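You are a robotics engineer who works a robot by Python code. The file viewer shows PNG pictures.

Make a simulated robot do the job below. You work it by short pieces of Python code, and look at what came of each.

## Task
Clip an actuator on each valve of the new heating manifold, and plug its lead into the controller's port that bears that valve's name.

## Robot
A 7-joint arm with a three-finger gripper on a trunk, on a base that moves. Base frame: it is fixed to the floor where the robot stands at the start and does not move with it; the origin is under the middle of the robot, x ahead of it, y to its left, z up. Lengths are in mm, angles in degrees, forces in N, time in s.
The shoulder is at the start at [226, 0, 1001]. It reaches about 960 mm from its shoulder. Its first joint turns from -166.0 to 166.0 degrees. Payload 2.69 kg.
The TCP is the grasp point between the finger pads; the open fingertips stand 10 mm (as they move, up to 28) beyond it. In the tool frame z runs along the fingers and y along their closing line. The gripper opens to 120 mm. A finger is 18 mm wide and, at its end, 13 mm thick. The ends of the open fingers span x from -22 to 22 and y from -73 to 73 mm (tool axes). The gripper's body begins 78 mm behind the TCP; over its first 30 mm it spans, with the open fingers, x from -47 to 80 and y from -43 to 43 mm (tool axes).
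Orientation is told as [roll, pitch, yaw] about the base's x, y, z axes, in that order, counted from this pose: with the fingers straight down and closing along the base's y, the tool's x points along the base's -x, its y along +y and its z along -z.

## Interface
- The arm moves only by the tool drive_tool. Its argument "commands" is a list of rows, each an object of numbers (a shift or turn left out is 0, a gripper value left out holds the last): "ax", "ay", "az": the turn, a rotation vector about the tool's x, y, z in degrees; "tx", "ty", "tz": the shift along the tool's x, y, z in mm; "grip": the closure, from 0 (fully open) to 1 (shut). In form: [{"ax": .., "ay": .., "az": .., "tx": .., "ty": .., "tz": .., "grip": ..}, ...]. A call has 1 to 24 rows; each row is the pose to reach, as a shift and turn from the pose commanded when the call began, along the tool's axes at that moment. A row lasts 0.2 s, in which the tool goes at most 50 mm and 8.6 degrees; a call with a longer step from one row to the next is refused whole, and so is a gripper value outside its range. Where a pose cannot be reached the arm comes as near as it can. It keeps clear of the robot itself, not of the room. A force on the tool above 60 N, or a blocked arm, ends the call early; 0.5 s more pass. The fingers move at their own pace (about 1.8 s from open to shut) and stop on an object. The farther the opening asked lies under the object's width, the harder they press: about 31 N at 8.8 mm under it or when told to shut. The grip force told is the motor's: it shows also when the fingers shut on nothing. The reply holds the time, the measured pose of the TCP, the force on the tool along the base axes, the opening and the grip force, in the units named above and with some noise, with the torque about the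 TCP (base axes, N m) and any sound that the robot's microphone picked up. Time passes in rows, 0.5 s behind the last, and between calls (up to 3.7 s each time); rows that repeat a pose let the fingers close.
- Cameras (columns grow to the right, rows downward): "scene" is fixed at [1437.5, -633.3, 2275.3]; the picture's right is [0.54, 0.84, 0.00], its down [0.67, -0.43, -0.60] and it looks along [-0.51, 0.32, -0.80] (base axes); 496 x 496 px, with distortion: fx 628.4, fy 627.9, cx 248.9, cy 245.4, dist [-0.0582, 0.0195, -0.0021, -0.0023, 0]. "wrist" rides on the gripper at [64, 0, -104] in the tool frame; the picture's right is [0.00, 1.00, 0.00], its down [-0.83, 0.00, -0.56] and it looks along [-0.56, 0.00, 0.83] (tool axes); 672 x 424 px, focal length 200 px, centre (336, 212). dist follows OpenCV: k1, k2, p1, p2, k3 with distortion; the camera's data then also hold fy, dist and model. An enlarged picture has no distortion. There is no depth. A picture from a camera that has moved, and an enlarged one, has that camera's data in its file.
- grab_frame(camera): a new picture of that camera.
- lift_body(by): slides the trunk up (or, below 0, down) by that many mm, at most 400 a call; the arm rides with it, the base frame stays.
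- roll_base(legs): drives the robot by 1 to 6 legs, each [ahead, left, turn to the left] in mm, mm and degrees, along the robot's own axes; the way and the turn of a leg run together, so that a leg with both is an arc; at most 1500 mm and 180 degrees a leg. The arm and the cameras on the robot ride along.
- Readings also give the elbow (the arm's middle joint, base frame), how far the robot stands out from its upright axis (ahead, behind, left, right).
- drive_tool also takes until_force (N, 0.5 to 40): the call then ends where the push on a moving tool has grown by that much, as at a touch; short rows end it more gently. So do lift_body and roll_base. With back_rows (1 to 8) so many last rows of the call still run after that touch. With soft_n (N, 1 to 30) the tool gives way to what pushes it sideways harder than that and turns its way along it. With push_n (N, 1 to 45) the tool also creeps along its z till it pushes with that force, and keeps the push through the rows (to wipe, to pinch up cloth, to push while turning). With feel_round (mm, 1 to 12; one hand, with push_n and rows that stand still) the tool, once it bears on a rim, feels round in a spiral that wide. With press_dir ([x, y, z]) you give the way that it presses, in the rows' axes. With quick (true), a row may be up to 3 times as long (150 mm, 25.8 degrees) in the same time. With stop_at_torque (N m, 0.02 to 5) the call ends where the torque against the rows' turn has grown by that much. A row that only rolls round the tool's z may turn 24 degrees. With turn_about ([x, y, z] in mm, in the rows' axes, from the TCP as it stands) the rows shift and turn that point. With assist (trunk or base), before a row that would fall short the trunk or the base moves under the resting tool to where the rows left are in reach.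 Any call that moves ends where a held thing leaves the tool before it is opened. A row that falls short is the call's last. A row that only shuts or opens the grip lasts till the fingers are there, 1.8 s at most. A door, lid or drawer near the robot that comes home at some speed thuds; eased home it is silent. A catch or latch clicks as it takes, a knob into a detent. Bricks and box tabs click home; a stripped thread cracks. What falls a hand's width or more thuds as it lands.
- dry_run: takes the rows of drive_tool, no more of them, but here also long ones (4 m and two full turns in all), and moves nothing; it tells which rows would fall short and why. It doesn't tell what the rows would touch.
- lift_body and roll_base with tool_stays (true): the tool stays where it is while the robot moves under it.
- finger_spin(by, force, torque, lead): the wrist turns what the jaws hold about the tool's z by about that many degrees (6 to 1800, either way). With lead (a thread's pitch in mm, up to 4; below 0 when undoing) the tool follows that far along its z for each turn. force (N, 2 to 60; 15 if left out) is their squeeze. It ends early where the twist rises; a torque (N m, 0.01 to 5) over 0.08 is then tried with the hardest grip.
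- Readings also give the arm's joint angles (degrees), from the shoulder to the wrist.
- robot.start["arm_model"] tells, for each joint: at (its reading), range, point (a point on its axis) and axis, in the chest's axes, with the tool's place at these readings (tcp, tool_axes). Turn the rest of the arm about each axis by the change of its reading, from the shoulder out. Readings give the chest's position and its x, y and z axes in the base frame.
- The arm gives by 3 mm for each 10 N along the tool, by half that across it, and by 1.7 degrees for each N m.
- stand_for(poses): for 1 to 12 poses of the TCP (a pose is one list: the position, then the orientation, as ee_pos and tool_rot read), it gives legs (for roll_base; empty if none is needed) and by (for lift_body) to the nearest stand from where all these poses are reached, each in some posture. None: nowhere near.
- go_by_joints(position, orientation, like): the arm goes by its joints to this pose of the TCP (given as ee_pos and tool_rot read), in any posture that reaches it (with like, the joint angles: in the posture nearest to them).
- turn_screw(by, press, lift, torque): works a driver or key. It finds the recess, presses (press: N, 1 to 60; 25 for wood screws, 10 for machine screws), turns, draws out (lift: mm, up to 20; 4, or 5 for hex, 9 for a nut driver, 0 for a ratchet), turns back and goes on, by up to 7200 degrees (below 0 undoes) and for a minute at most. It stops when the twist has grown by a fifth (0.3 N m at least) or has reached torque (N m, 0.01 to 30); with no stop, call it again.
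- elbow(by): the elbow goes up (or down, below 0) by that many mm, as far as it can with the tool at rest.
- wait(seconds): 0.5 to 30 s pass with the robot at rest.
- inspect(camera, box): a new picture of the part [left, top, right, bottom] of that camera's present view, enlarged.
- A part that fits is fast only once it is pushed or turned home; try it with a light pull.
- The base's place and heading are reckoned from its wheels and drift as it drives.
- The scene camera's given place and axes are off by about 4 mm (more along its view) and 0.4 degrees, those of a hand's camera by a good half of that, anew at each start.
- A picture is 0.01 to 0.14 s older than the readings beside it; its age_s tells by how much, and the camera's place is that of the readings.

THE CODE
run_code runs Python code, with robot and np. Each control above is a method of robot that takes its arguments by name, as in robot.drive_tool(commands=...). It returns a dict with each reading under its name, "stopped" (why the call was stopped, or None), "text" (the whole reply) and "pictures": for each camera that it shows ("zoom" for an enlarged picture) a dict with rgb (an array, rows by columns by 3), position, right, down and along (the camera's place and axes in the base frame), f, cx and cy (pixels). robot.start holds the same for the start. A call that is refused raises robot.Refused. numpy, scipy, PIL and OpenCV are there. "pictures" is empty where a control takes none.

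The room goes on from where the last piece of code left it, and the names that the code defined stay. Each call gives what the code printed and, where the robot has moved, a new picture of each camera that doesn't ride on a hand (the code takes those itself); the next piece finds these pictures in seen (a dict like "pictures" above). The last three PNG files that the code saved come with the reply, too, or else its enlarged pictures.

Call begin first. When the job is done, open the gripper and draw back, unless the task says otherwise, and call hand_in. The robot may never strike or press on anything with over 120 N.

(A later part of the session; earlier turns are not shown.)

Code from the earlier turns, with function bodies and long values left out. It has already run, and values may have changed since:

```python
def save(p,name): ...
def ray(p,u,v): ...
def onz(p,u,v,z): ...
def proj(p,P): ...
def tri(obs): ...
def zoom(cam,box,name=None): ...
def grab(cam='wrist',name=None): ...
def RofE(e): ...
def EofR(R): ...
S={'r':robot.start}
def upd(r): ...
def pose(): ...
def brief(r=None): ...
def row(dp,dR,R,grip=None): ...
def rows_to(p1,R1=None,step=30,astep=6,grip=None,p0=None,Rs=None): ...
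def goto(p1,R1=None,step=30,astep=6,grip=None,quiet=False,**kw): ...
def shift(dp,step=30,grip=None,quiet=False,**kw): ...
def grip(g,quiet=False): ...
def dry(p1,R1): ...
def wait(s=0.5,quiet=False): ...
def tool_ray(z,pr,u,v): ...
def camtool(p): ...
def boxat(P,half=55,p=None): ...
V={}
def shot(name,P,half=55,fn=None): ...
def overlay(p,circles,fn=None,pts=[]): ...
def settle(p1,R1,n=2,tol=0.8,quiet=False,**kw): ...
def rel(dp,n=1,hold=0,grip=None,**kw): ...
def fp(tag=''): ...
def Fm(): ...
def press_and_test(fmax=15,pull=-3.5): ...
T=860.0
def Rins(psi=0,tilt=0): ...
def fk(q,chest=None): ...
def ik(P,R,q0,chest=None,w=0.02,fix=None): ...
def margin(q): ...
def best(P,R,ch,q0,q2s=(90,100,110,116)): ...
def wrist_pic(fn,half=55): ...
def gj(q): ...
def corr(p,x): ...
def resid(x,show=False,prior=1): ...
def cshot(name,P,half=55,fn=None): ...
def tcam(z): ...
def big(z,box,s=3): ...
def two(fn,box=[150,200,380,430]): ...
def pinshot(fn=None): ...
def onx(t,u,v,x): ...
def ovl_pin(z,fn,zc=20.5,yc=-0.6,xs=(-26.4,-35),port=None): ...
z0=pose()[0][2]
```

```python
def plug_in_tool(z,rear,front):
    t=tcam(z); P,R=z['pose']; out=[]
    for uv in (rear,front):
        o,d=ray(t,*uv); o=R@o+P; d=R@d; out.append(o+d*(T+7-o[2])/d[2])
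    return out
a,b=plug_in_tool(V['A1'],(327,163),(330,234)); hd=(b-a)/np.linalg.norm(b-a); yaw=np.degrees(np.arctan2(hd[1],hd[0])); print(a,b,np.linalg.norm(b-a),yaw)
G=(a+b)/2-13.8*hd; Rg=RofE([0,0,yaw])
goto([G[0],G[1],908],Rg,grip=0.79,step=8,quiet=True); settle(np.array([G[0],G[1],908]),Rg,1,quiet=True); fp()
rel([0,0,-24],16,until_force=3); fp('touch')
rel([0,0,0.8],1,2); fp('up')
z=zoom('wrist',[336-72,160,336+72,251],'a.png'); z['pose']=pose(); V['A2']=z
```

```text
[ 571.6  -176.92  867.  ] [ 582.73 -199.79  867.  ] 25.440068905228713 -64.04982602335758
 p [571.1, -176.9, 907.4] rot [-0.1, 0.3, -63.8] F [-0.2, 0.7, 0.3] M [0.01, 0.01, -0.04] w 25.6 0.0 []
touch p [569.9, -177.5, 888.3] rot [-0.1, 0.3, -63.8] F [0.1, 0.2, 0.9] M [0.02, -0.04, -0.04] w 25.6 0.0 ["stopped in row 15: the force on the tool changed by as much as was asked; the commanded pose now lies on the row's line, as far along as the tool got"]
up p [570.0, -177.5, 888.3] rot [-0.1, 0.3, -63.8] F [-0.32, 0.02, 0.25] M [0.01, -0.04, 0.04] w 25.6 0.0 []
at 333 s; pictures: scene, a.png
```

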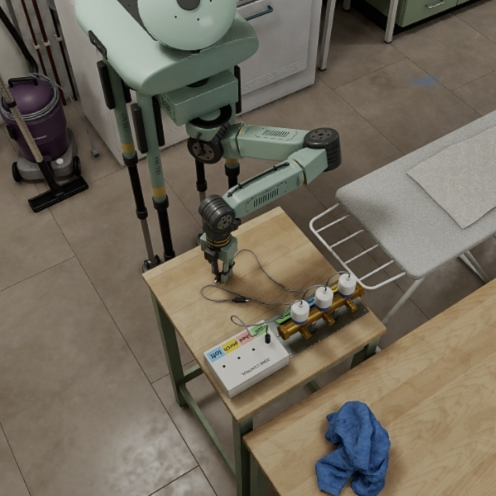

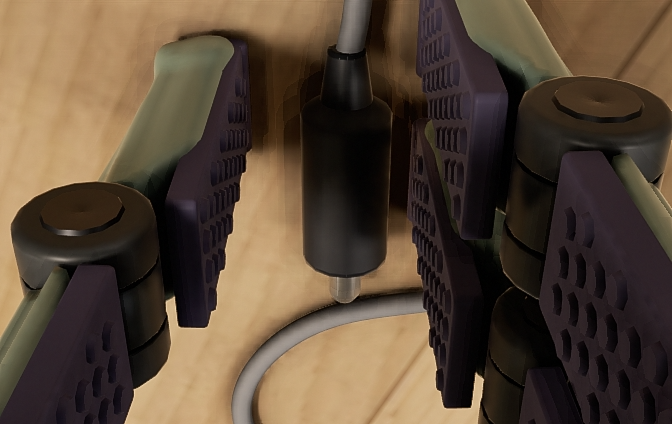

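```python
P,R=pose()
rel(R@np.array([1.5,2,0])+[0,0,0.3],2,3); fp()
grip(0.87,True); fp()
grip(1.0,True); wait(0.5,True); fp(); zgrip=pose()[0][2]
z=zoom('wrist',[336-72,160,336+72,251],'a.png')
rel([0,0,25],5,2); fp()
z=zoom('wrist',[336-72,160,336+72,251],'b.png'); V['gA']=z
```

```text
p [572.7, -174.1, 888.4] rot [-0.1, 0.3, -63.8] F [-0.1, 0.2, 0.18] M [-0.04, -0.03, 0.0] w 25.6 0.1 []
 p [572.7, -174.2, 888.4] rot [-0.1, 0.3, -63.8] F [-0.13, 0.18, 0.39] M [-0.01, 0.0, 0.0] w 15.2 0.3 []
 p [572.8, -174.1, 888.4] rot [-0.1, 0.3, -63.8] F [-0.26, 0.14, 0.04] M [-0.02, 0.05, 0.0] w 13.8 30.8 []
 p [571.8, -175.8, 913.0] rot [-0.1, 0.3, -63.8] F [-0.12, 0.0, -0.21] M [0.03, 0.01, -0.02] w 13.8 30.5 []
at 338 s; pictures: scene, a.png, b.png
```

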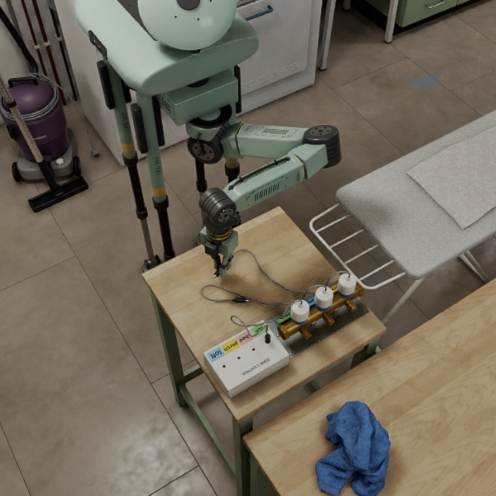

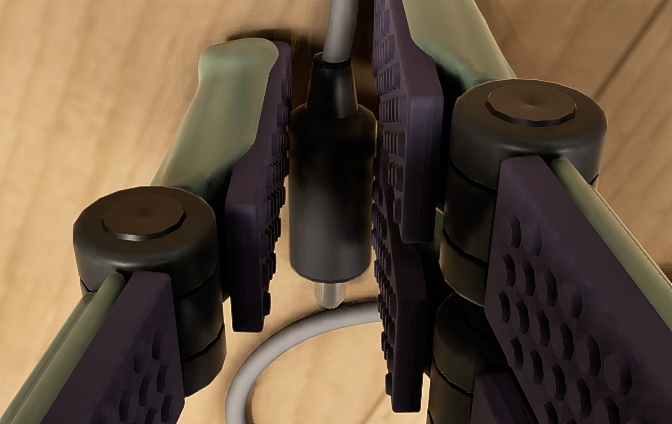

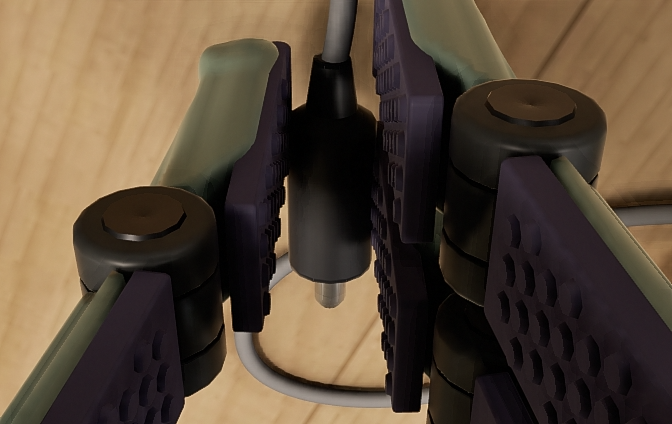

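```python
goto([640,-190,990],RofE([0,0,-100]),step=12,quiet=True); fp()
goto([700,-235,1010],Rins(),step=12,astep=5,quiet=True); fp(); two('a.png')
goto([730,-288,985],Rins(),step=8,quiet=True,until_force=2.5); fp(); two('b.png'); brief()
```

```text
p [641.1, -190.6, 991.0] rot [0.1, 0.1, -100.2] F [0.0, -0.1, 1.3] M [-0.01, 0.04, 0.03] w 13.8 30.7 []
 p [698.8, -232.0, 1009.5] rot [-102.1, 89.8, 77.9] F [0.1, 0.1, 0.1] M [0.02, 0.01, 0.01] w 13.8 30.4 []
 p [731.4, -289.8, 985.1] rot [47.5, 89.5, -132.4] F [0.3, -0.5, 0.6] M [-0.02, -0.02, -0.01] w 13.8 30.8 []
t 348.4 p [731.4, -289.8, 985.1] rot [47.5, 89.5, -132.4] F [0.3, -0.5, 0.6] M [-0.02, -0.02, -0.01] w 13.8 30.8 stop None
   q [-12.3, 110.2, 103.8, 124.8, -17.1, -106.8, 66.2] elb [565.8, 39.0, 1116.4]
   > joints allow a turn about the tool's z of: [120.0, -320.0]
at 348 s; pictures: scene, a.png, b.png
```

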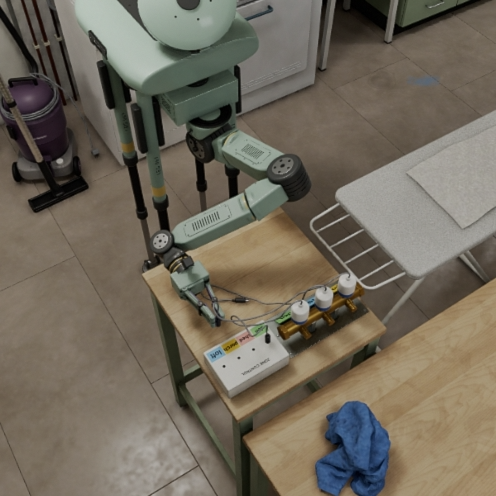

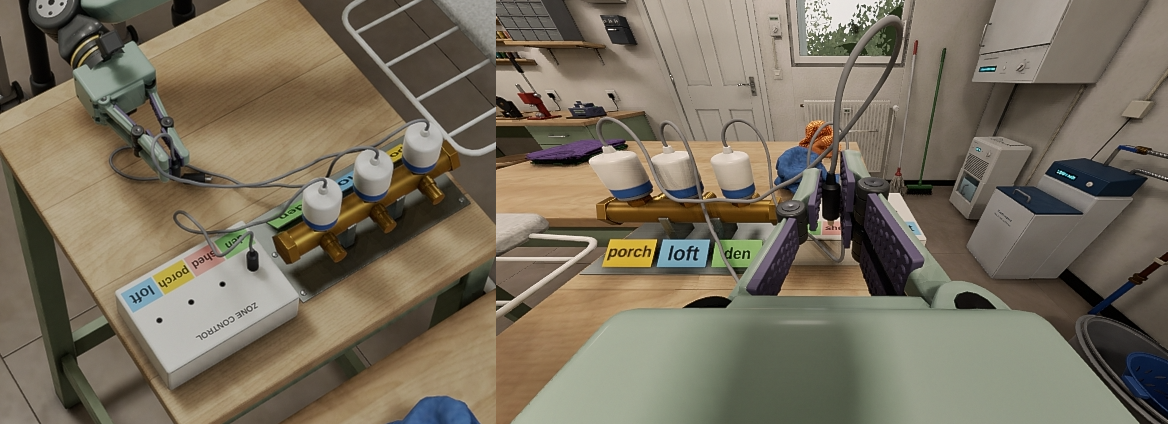

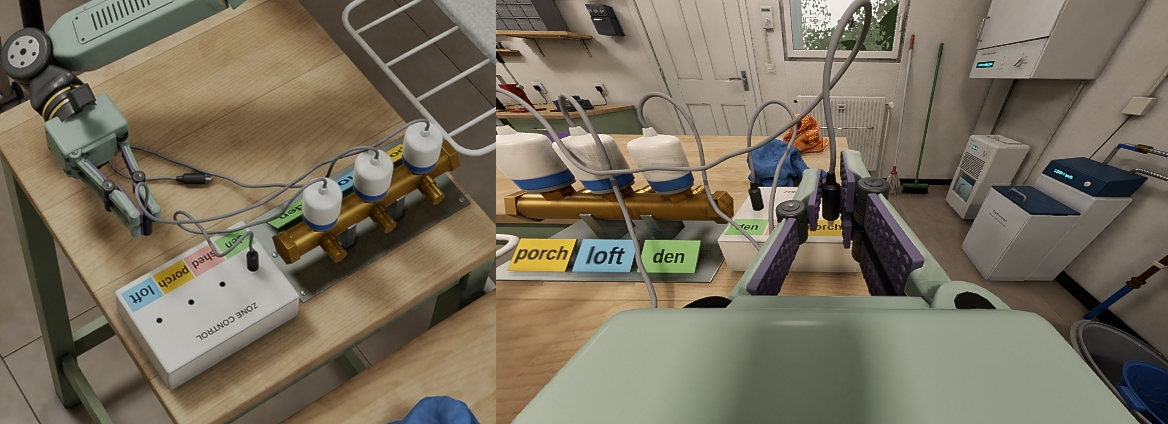

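```python
goto([775,-286,975],Rins(),step=6,quiet=True,until_force=2.5); fp(); two('a.png')
goto([810,-284,962],Rins(),step=5,quiet=True,until_force=2.5); wait(0.5,True); fp(); two('b.png')
z=pinshot('c.png'); V['j1']=z
```

```text
p [773.0, -285.0, 976.7] rot [-80.4, 89.8, 99.9] F [0.4, 0.4, 0.0] M [-0.02, -0.01, -0.01] w 13.8 31.2 []
 p [811.4, -285.0, 961.8] rot [163.9, 89.6, -16.4] F [-0.16, 0.35, -0.25] M [-0.02, 0.0, 0.01] w 13.8 31.1 []
at 353 s; pictures: scene, a.png, b.png, c.png
```

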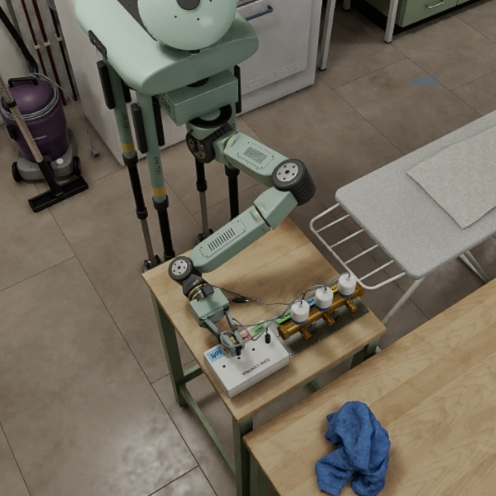

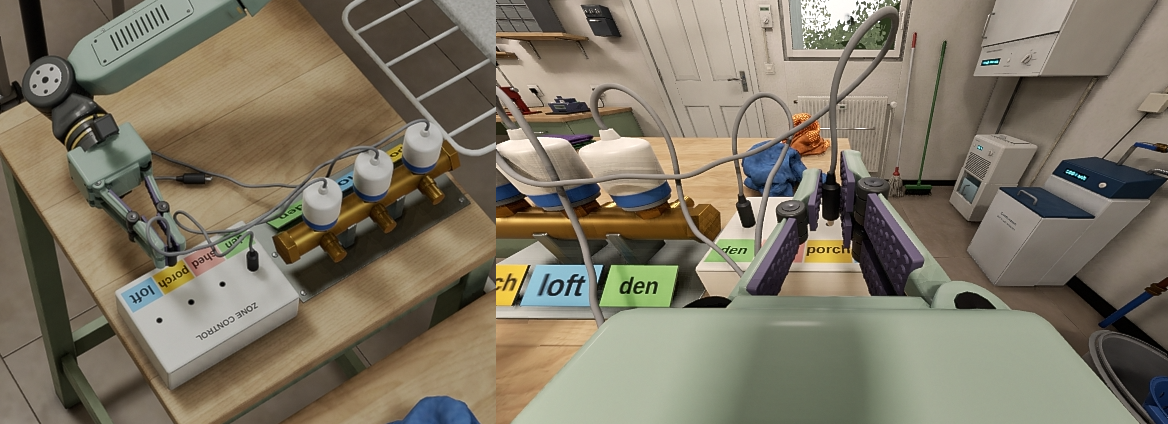

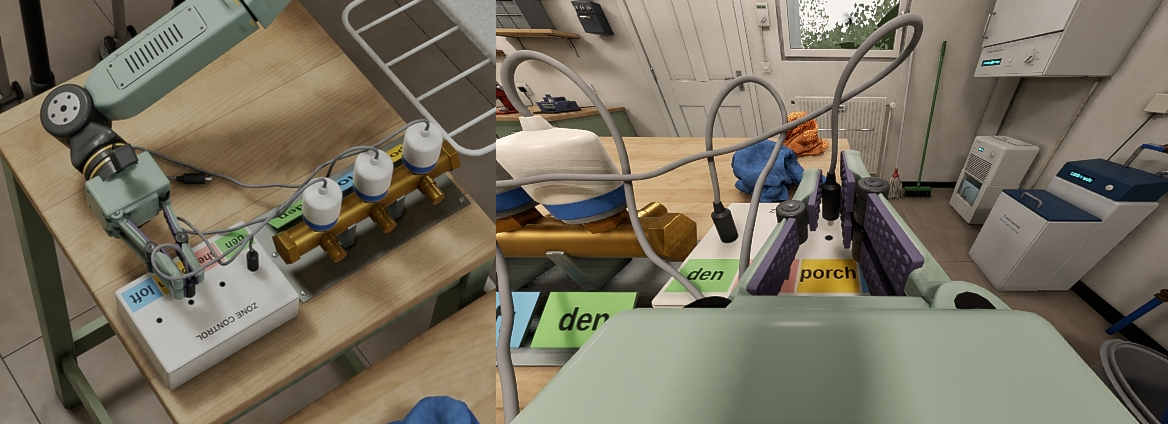

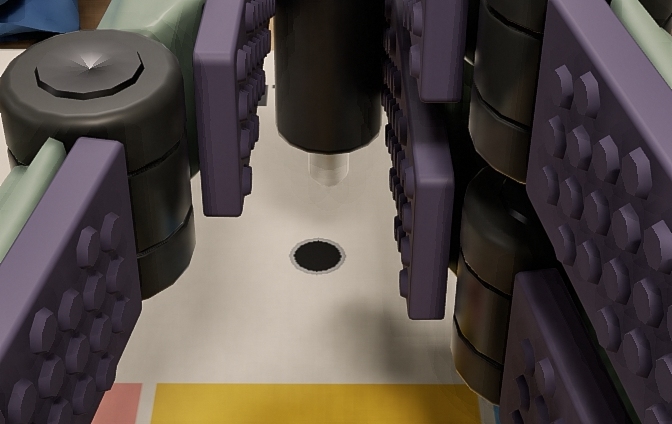

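```python
ZTOP=911.7
def port_off(z,uv,pin_u,zp):
    t=tcam(z); P,R=z['pose']; q=onx(t,*uv,ZTOP-P[2]); y=onz(t,pin_u,170,zp)[1]
    d=np.array([0,q[1]-y,q[2]-zp]); print('port in tool',q,'pin y',y,'move',R@d); return R@d
print(port_off(V['i1'],(321,231),327,20.5),port_off(V['i2'],(325,194),327,20.5),port_off(V['i3'],(325,155),326,20.5))
d=port_off(V['j1'],(318,256),329,21.2)
rel([d[0],d[1],952.5-pose()[0][2]],4,3,until_force=3); fp()
z=pinshot('a.png'); V['j2']=z
```

```text
port in tool [-44.4   -1.66  19.48] pin y -0.7958177222890876 move [-1.01  0.88 -0.  ]
port in tool [-39.4   -1.11  21.48] pin y -0.7958177222890876 move [0.98 0.31 0.01]
port in tool [-32.    -1.05  20.58] pin y -0.931438044428873 move [0.08 0.12 0.  ]
[-1.01  0.88 -0.  ] [0.98 0.31 0.01] [0.08 0.12 0.  ]
port in tool [-50.1   -2.16  20.7 ] pin y -0.5358286213131218 move [-0.49  1.63 -0.01]
 p [811.4, -283.9, 952.1] rot [165.5, 89.6, -14.6] F [0.34, 0.2, -0.35] M [0.02, 0.03, 0.01] w 13.8 30.6 []
at 355 s; pictures: scene, a.png
```

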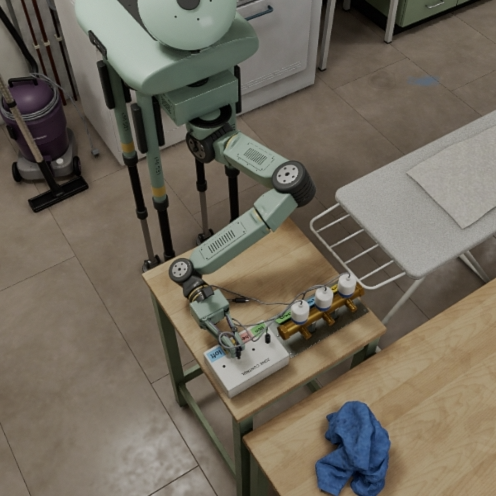

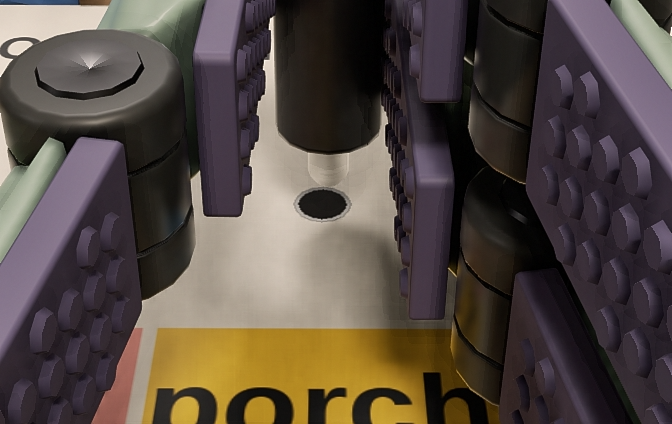

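```python
d=port_off(V['j2'],(322.5,204),329,21.2)
rel([d[0],d[1],-1.5],2,3,until_force=3); fp()
z=pinshot('a.png')
rel([0,0,-10],10,until_force=4); fp()
wait(0.5,True); fp()
z=pinshot('b.png')
```

```text
port in tool [-40.4   -1.45  20.51] pin y -0.5358286213131218 move [-0.69  0.91 -0.01]
 p [810.9, -282.1, 949.8] rot [165.5, 89.6, -14.8] F [0.34, 0.07, -0.02] M [0.01, 0.0, 0.03] w 13.8 30.7 []
 p [811.6, -282.4, 945.0] rot [162.4, 89.4, -18.0] F [0.9, -0.9, -0.6] M [0.0, -0.05, -0.01] w 13.8 30.5 ["stopped in row 9: the force on the tool changed by as much as was asked; the commanded pose now lies on the row's line, as far along as the tool got"]
 p [811.5, -282.4, 945.0] rot [160.5, 89.5, -19.9] F [1.86, -0.53, -0.47] M [-0.06, -0.08, -0.02] w 13.8 30.9 []
at 359 s; pictures: scene, a.png, b.png
```

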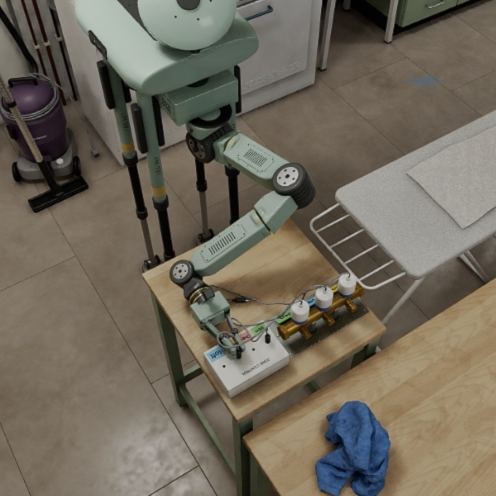

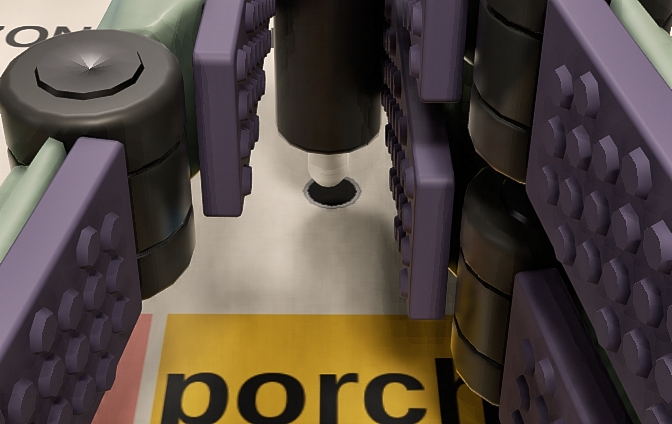

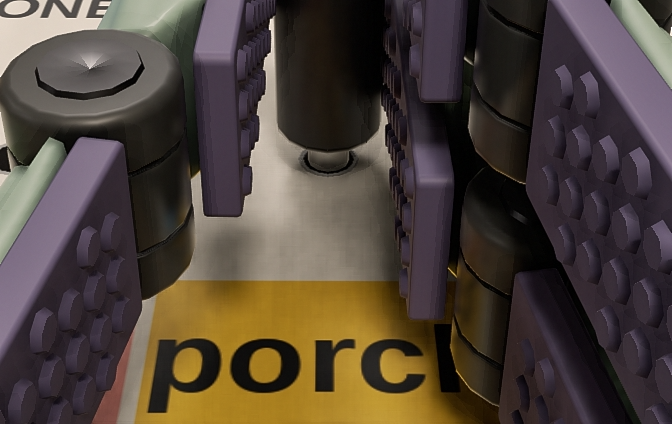

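```python
def push_home(fmax=17):
    snap=False
    for i in range(14):
        rel([0,0,-1.5],2,3); fp('down')
        snap|='snap' in S['r']['text']
        if Fm()[2]>fmax: break
    return snap
print(push_home())
z=pinshot('a.png')
```

```text
down p [811.4, -282.4, 944.9] rot [166.9, 89.2, -13.3] F [2.71, -0.28, 1.75] M [-0.04, -0.1, -0.02] w 13.8 30.9 []
down p [811.2, -282.3, 944.7] rot [164.3, 89.0, -16.2] F [2.03, -1.67, 4.85] M [-0.07, -0.26, 0.0] w 13.8 31.4 []
down p [810.5, -281.3, 943.5] rot [161.7, 88.6, -18.6] F [4.23, -3.41, 6.22] M [-0.13, -0.32, -0.08] w 13.8 30.9 []
down p [811.0, -282.9, 943.4] rot [164.0, 88.6, -16.4] F [2.65, -2.03, 6.48] M [-0.06, -0.28, -0.05] w 13.8 30.5 []
down p [811.6, -282.5, 942.3] rot [160.5, 88.6, -20.0] F [2.51, -3.08, 8.22] M [-0.16, -0.3, -0.03] w 13.8 31.2 []
down p [811.5, -282.2, 941.2] rot [164.3, 88.4, -16.1] F [2.68, -2.42, 10.85] M [-0.09, -0.32, -0.05] w 13.8 30.7 []
down p [811.4, -282.2, 940.7] rot [164.5, 88.2, -15.9] F [3.24, -2.78, 12.43] M [-0.09, -0.42, -0.05] w 13.8 31.2 []
down p [811.7, -282.7, 937.7] rot [163.6, 88.4, -16.7] F [3.51, -2.51, 9.37] M [-0.09, -0.3, -0.07] w 13.8 31.1 ['heard: snap']
down p [811.6, -282.7, 937.4] rot [164.0, 88.5, -16.5] F [3.11, -2.35, 10.89] M [-0.06, -0.31, -0.05] w 13.8 31.0 []
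down p [811.6, -282.7, 937.3] rot [164.3, 88.3, -16.0] F [3.09, -2.27, 12.47] M [-0.06, -0.34, -0.03] w 13.8 31.1 []
down p [810.0, -282.3, 936.7] rot [165.4, 87.9, -14.9] F [3.38, -1.69, 17.13] M [-0.07, -0.44, -0.04] w 13.8 31.2 []
True
at 371 s; pictures: scene, a.png
```

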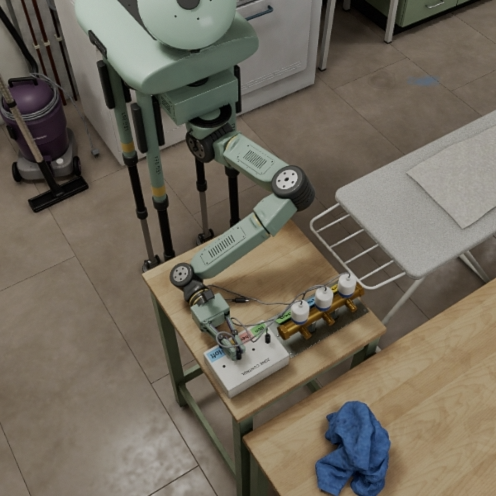

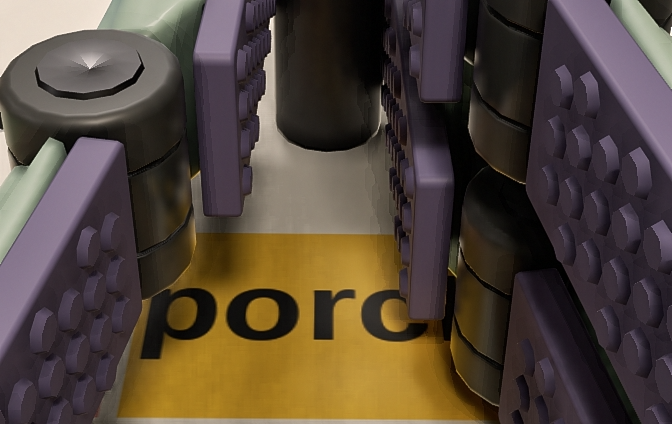

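```python
def ease_and_test():
    z0=pose()[0][2]
    for i in range(18):
        d=2.0 if Fm()[2]>5 else 0.7
        rel([0,0,d],2,3); fp('up')
        if Fm()[2]<-2.0 or pose()[0][2]>z0+2.5: break
    rel([0,0,-1.5],2,3); fp('relax')
ease_and_test()
grip(0.8,True); fp('open')
z=pinshot('a.png')
rel([-3,0,4],2,1,until_force=4); fp()
rel([-45,0,2],9,0,until_force=3); fp(); two('b.png')
rel([-55,0,5],9,0,until_force=3); fp(); two('c.png')
```

```text
up p [810.3, -282.4, 936.8] rot [164.5, 88.3, -15.8] F [3.34, -2.04, 12.77] M [-0.1, -0.33, -0.03] w 13.8 31.2 []
up p [810.5, -282.5, 937.0] rot [166.1, 88.7, -14.2] F [1.25, -0.94, 9.08] M [-0.03, -0.18, -0.01] w 13.8 31.1 []
up p [811.4, -283.1, 938.1] rot [165.2, 89.0, -15.1] F [0.83, -0.91, 5.68] M [-0.03, -0.11, -0.03] w 13.8 30.6 []
up p [811.5, -283.1, 938.1] rot [160.6, 89.1, -19.8] F [2.58, -2.08, 3.34] M [-0.11, -0.18, -0.06] w 13.8 30.7 []
up p [811.6, -283.1, 938.2] rot [158.8, 89.5, -21.6] F [2.71, -1.69, -0.16] M [-0.05, -0.11, -0.03] w 13.8 31.1 []
up p [811.6, -283.1, 938.2] rot [158.8, 89.5, -21.6] F [2.66, -2.42, -0.15] M [-0.07, -0.06, -0.03] w 13.8 31.3 []
up p [811.6, -283.1, 938.2] rot [158.8, 89.4, -21.5] F [2.64, -1.99, 0.16] M [-0.09, -0.06, -0.05] w 13.8 30.4 []
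up p [811.6, -283.0, 938.3] rot [153.7, 89.4, -26.8] F [4.51, -3.08, -1.9] M [-0.1, -0.08, -0.05] w 13.8 30.6 []
up p [811.7, -283.0, 938.3] rot [148.2, 89.4, -32.2] F [4.6, -3.15, -3.45] M [-0.1, -0.09, -0.06] w 13.8 30.9 []
relax p [811.6, -283.0, 938.3] rot [151.9, 89.5, -28.5] F [4.65, -2.95, -2.02] M [-0.13, -0.08, -0.1] w 13.8 31.0 []
open p [811.6, -283.0, 938.2] rot [150.0, 89.4, -30.4] F [-0.14, 0.07, 0.33] M [-0.01, -0.02, 0.01] w 24.3 0.1 []
 p [807.4, -282.7, 942.2] rot [144.6, 89.6, -35.6] F [-0.4, 0.9, 0.1] M [0.03, 0.01, 0.02] w 24.3 0.1 []
 p [762.5, -281.7, 943.9] rot [146.3, 89.6, -33.9] F [-0.5, -0.4, -0.1] M [0.0, 0.01, 0.0] w 24.3 0.1 []
 p [707.1, -281.6, 949.9] rot [146.3, 89.6, -33.9] F [0.3, -0.3, -0.4] M [0.0, 0.0, -0.02] w 24.3 0.1 []
at 389 s; pictures: scene, a.png, b.png, c.png
```

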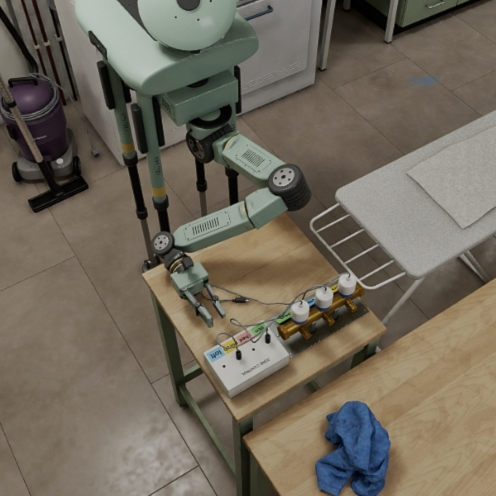

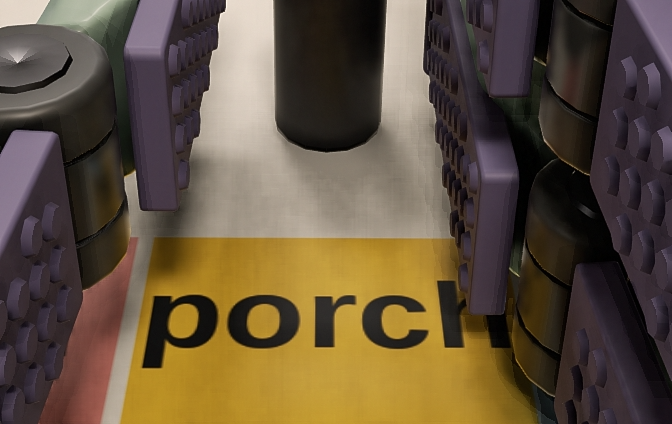

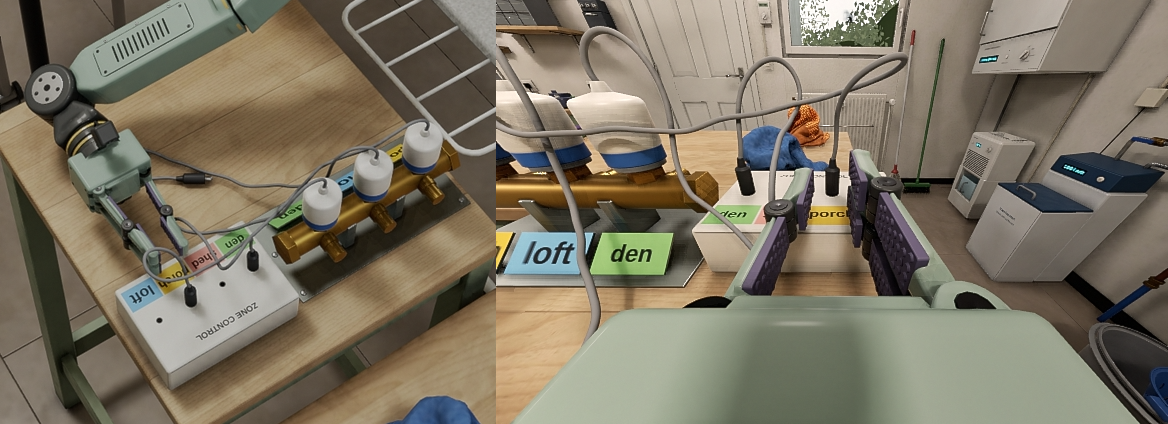

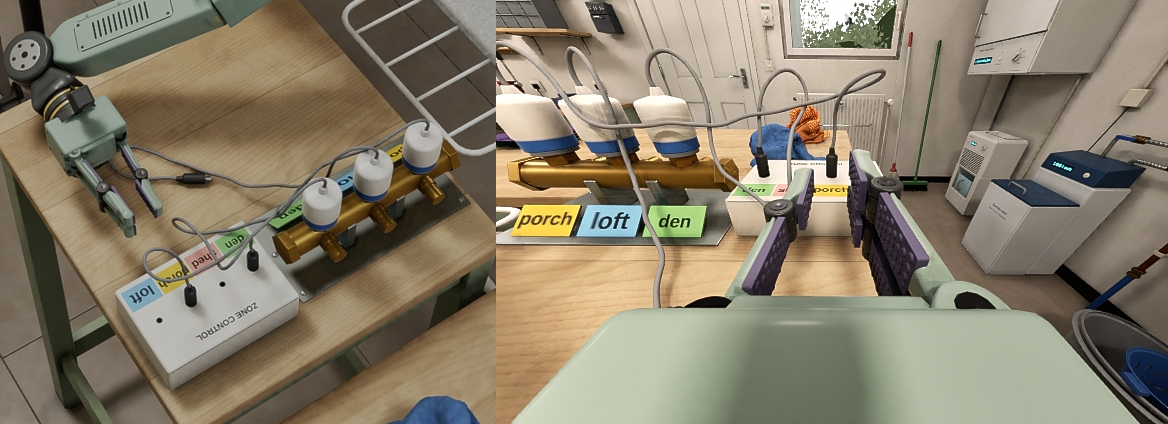

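```python
goto([690,-275,1000],Rins(),step=15,quiet=True); fp()
goto([640,-240,1000],RofE([0,0,-130]),astep=7,quiet=True); fp()
goto([635,-225,1000],RofE([0,0,-30]),astep=8,quiet=True); fp()
goto([655,-205,950],RofE([0,0,59]),astep=8,grip=0.55,quiet=True); wait(0.5,True); brief()
z=cshot('B1',[660,-200,866],75,'a.png')
zoom('scene',[130,190,400,430],'b.png')
```

```text
p [689.4, -275.0, 998.9] rot [139.9, 89.8, -40.2] F [0.4, 0.8, -0.2] M [0.0, 0.02, 0.0] w 24.3 0.1 []
 p [640.9, -241.6, 999.9] rot [-0.4, 0.1, -130.1] F [0.2, 1.2, -0.8] M [-0.03, 0.0, 0.0] w 24.3 0.0 []
 p [635.3, -224.7, 1002.2] rot [-0.2, 0.0, -30.0] F [-0.5, -0.2, 0.0] M [-0.02, -0.03, -0.02] w 24.3 0.2 []
t 400.0 p [655.1, -205.2, 948.2] rot [0.1, -0.6, 58.9] F [0.3, 0.7, -0.8] M [0.0, -0.01, 0.02] w 54.5 0.1 stop None
   q [-29.2, 111.9, 80.4, 101.9, -113.1, -94.7, -134.4] elb [530.8, 132.8, 1141.7]
   > mean force: [0.08, 0.21, 0.0]
at 400 s; pictures: scene, a.png, b.png
```

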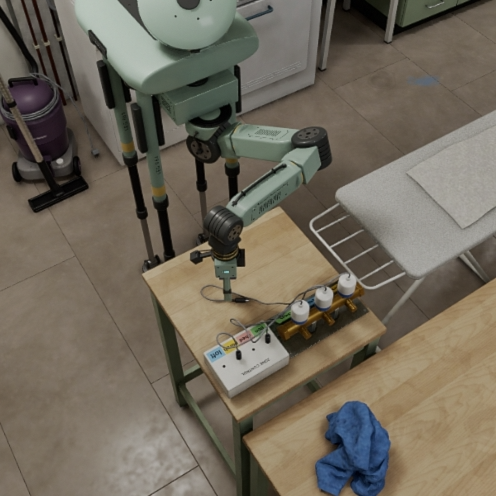

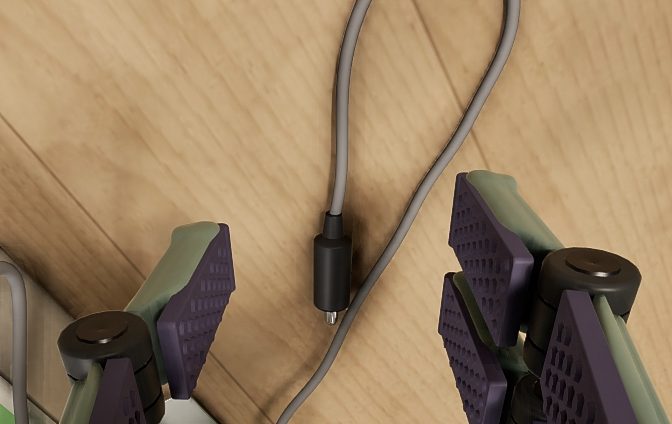

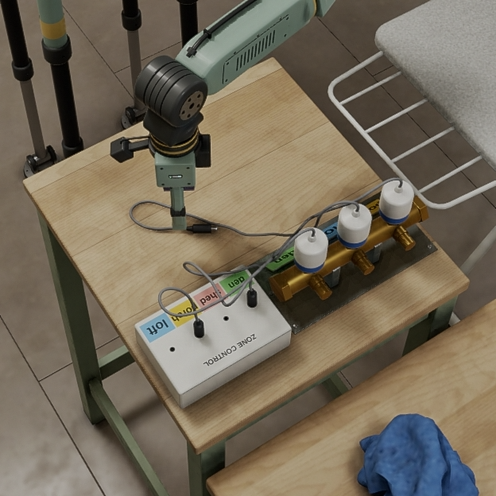

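```python
a,b=plug_in_tool(V['B1'],(333,242),(331.5,304)); hd=(b-a)/np.linalg.norm(b-a); yaw=np.degrees(np.arctan2(hd[1],hd[0])); print(a,b,np.linalg.norm(b-a),yaw)
G=(a+b)/2-14.5*hd; Rg=RofE([0,0,yaw]); lat=Rg[:,1]
t=tcam(V['B1']); P,R=V['B1']['pose']
for uv in [(512,0),(503,55),(470,117),(440,165),(415,205),(390,252),(360,298),(335,347),(310,387),(340,150),(343,80),(361,5)]:
    o,d=ray(t,*uv); o=R@o+P; d=R@d; X=o+d*(T+2.5-o[2])/d[2]; print(uv,'along',round((X-G)@hd,1),'lat',round((X-G)@lat,1))
```

```text
[ 668.17 -189.57  867.  ] [ 682.25 -167.82  867.  ] 25.916144462807356 57.07993351849568
(512, 0) along -74.4 lat 50.5
(503, 55) along -60.0 lat 50.6
(470, 117) along -41.7 lat 43.5
(440, 165) along -26.0 lat 35.8
(415, 205) along -11.6 lat 28.7
(390, 252) along 6.9 lat 21.3
(360, 298) along 27.0 lat 11.1
(335, 347) along 50.8 lat 1.9
(310, 387) along 72.6 lat -8.6
(340, 150) along -29.8 lat 1.6
(343, 80) along -51.4 lat 1.9
(361, 5) along -71.7 lat 6.5
at 400 s; pictures: none, as the robot has not moved
```

```python
st=G-38*hd
goto([st[0],st[1],905],Rg,grip=0.81,step=8,quiet=True); settle(np.array([st[0],st[1],905]),Rg,1,quiet=True); fp()
rel([0,0,-21],14,until_force=3); fp('touch')
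rel([0,0,1.2],1,2); fp('up')
z=cshot('B2',[*st[:2],866],75,'a.png')
P,R=pose(); d=G-P; d[2]=0
rel(d,14,2,until_force=5); fp('slide')
z=cshot('B3',[*G[:2],866],75,'b.png')
z=zoom('wrist',[336-72,160,336+72,251],'c.png'); z['pose']=pose(); V['B4']=z
```

```text
p [648.0, -224.9, 903.8] rot [0.2, 0.1, 57.0] F [-0.1, -0.2, -0.4] M [-0.03, -0.02, -0.02] w 22.7 0.1 []
touch p [646.3, -222.0, 888.1] rot [0.2, 0.0, 57.0] F [-1.1, 1.3, 0.6] M [0.03, 0.04, 0.01] w 22.7 0.0 ["stopped in row 13: the force on the tool changed by as much as was asked; the commanded pose now lies on the row's line, as far along as the tool got"]
up p [645.9, -222.1, 889.4] rot [0.2, 0.0, 57.0] F [-0.23, 0.05, 0.15] M [-0.01, -0.03, -0.02] w 22.7 0.0 []
slide p [668.6, -191.9, 889.6] rot [0.2, 0.0, 57.0] F [0.25, 0.33, -0.31] M [0.03, 0.0, 0.01] w 22.7 0.1 []
at 410 s; pictures: scene, a.png, b.png, c.png
```

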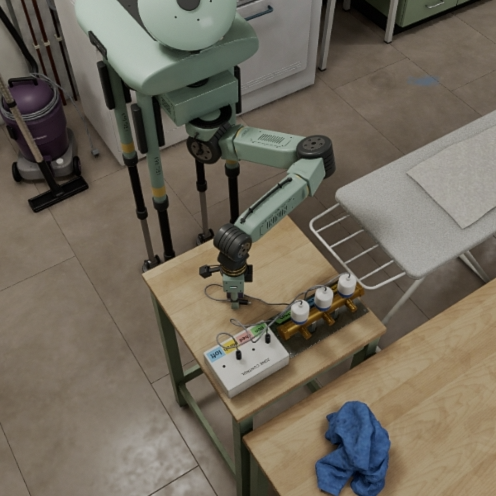

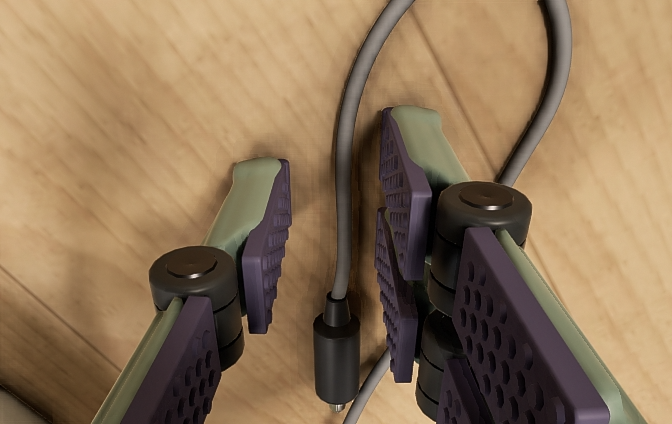

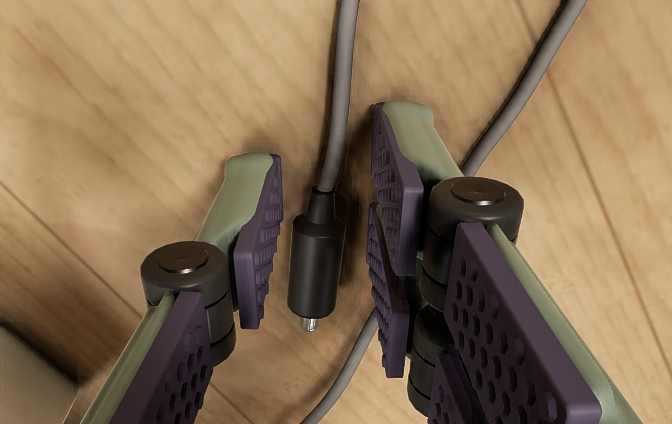

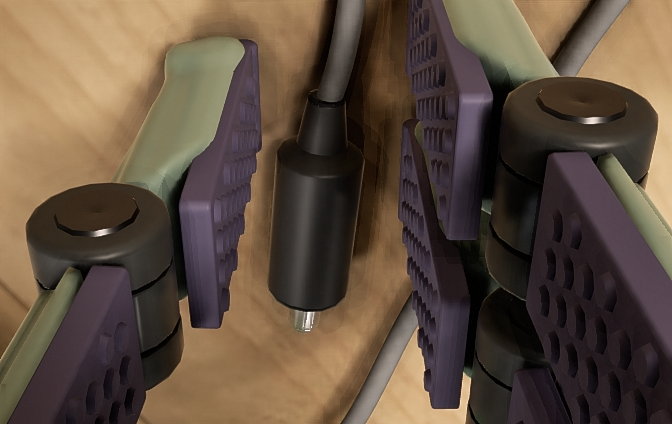

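```python
a,b=plug_in_tool(V['B4'],(320,157),(308,291)); hd=(b-a)/np.linalg.norm(b-a); yaw=np.degrees(np.arctan2(hd[1],hd[0])); print(a,b,np.linalg.norm(b-a),yaw)
G=(a+b)/2-14.0*hd; P,R=pose(); d=G-P; d[2]=-0.5; print(d)
Rg=RofE([0,0,yaw+1.5])
goto(P+d,Rg,step=2,astep=1,quiet=True,until_force=5); wait(0.5,True); fp()
z=zoom('wrist',[336-72,160,336+72,251],'c.png'); z['pose']=pose(); V['B5']=z
```

```text
[ 674.8  -186.13  867.  ] [ 691.41 -164.93  867.  ] 26.925947302735807 51.92475318471532
[ 5.87  5.35 -0.5 ]
 p [674.2, -185.9, 890.5] rot [0.0, 0.0, 53.3] F [0.06, 0.39, 0.29] M [0.04, 0.0, 0.0] w 22.7 0.1 []
at 412 s; pictures: scene, c.png
```

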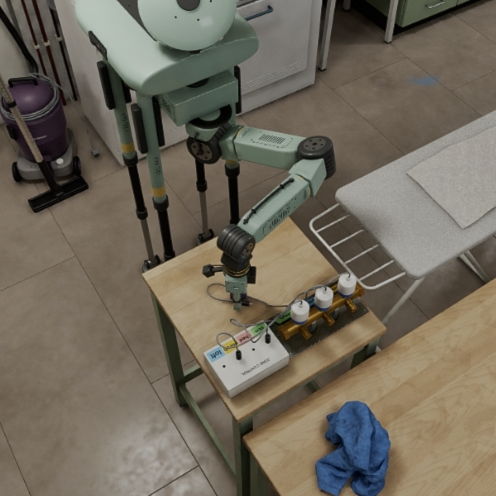

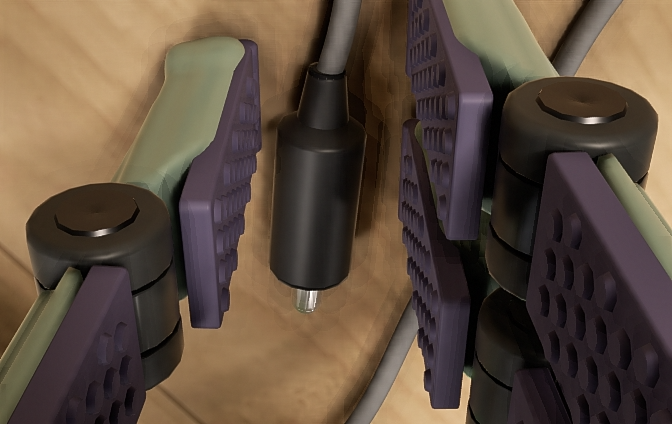

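```python
P,R=pose()
rel(R@np.array([-4,-2,0])+[0,0,-2.0],3,3,until_force=4); fp()
z=zoom('wrist',[336-72,160,336+72,251],'c.png'); z['pose']=pose(); V['B6']=z
```

```text
p [677.5, -185.3, 888.2] rot [0.0, 0.1, 53.2] F [-0.79, -0.4, 1.8] M [0.01, 0.0, 0.01] w 22.7 0.1 []
at 413 s; pictures: scene, c.png
```

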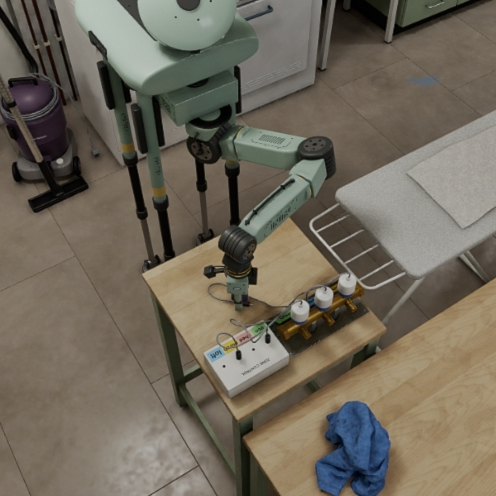

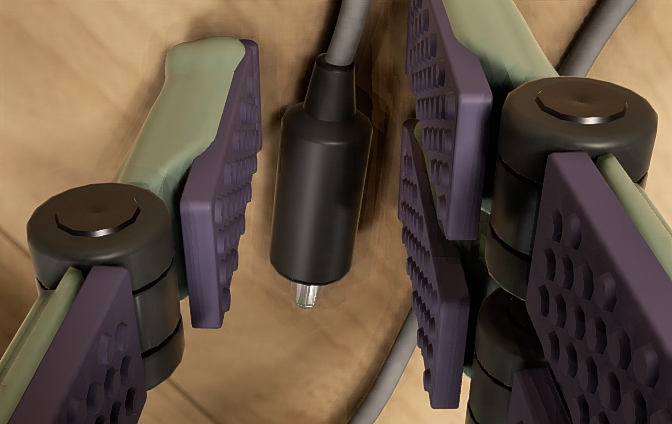

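```python
grip(0.87,True); fp()
grip(1.0,True); wait(0.5,True); fp(); zgrip=pose()[0][2]
z=zoom('wrist',[336-72,160,336+72,251],'a.png')
rel([0,0,30],6,2); fp()
z=zoom('wrist',[336-72,160,336+72,251],'b.png'); V['gB']=z
two('c.png')
```

```text
p [677.6, -185.2, 888.1] rot [0.0, 0.1, 53.2] F [-0.31, -0.09, 0.06] M [-0.03, 0.0, -0.03] w 15.1 0.1 []
 p [677.6, -185.2, 888.1] rot [0.0, 0.1, 53.2] F [0.6, 0.24, -0.24] M [0.0, -0.01, 0.02] w 13.9 31.0 []
 p [677.9, -183.4, 917.0] rot [0.0, 0.1, 53.3] F [-0.4, 0.18, 0.03] M [0.01, 0.0, 0.01] w 13.9 30.7 []
at 417 s; pictures: scene, a.png, b.png, c.png
```

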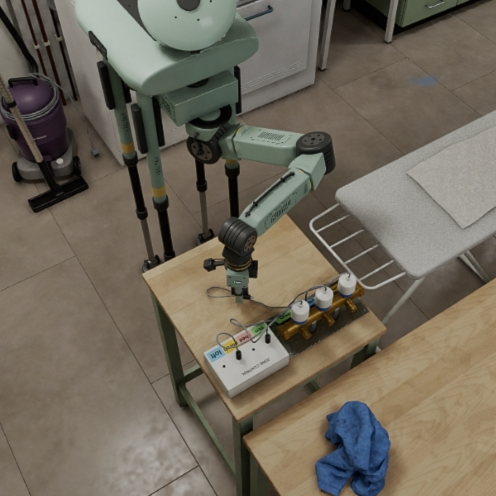

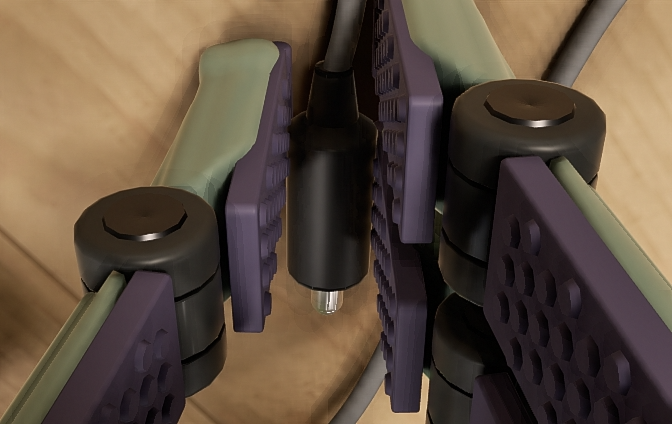

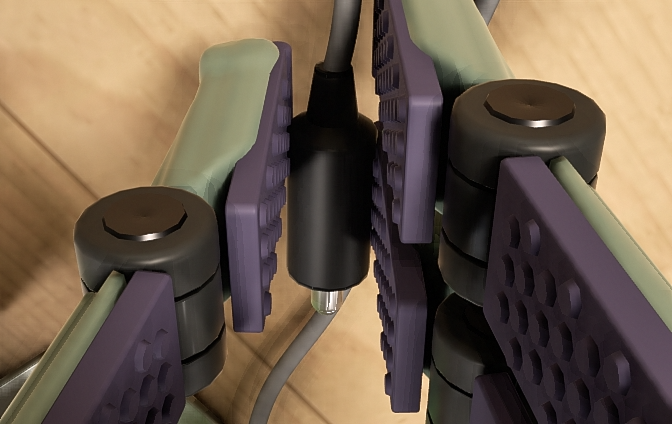

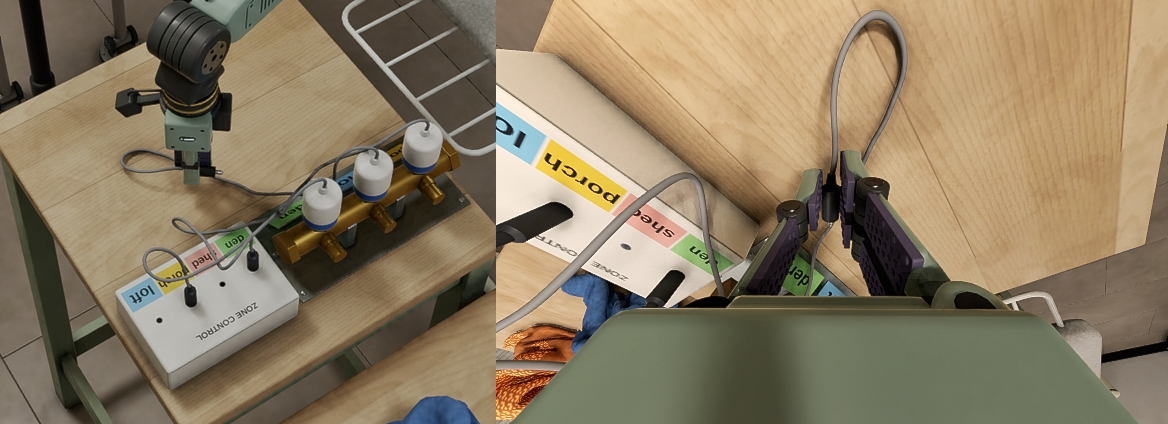

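```python
goto([665,-230,975],RofE([0,0,30]),step=12,quiet=True); fp()
goto([665,-260,990],RofE([0,0,-100]),step=12,astep=6,quiet=True); fp(); two('a.png')
goto([705,-290,990],Rins(),step=12,astep=5,quiet=True); fp(); two('b.png')
goto([725,-335,972],Rins(),step=8,quiet=True,until_force=2.5); fp(); two('c.png'); brief()
```

```text
p [663.7, -231.0, 974.7] rot [0.1, 0.0, 30.1] F [1.0, -0.1, 0.0] M [-0.01, -0.03, -0.02] w 13.9 31.2 []
 p [666.5, -259.5, 991.2] rot [0.0, -0.2, -100.2] F [-0.1, -0.2, -0.8] M [-0.02, 0.0, 0.02] w 13.9 31.4 []
 p [704.5, -289.3, 988.6] rot [-137.4, 89.7, 42.9] F [-0.4, -0.2, -0.9] M [0.04, -0.02, -0.01] w 13.9 30.5 []
 p [726.3, -336.0, 973.1] rot [70.0, 89.8, -110.3] F [-0.5, 0.5, -0.4] M [0.01, 0.01, -0.01] w 13.9 31.3 []
t 430.8 p [726.3, -336.0, 973.1] rot [70.0, 89.8, -110.3] F [-0.5, 0.5, -0.4] M [0.01, 0.01, -0.01] w 13.9 31.3 stop None
   q [-3.4, 111.0, 107.8, 118.7, -19.8, -107.3, 63.5] elb [568.5, -12.2, 1117.4]
   > joints allow a turn about the tool's z of: [120.0, -310.0]
at 431 s; pictures: scene, a.png, b.png, c.png
```

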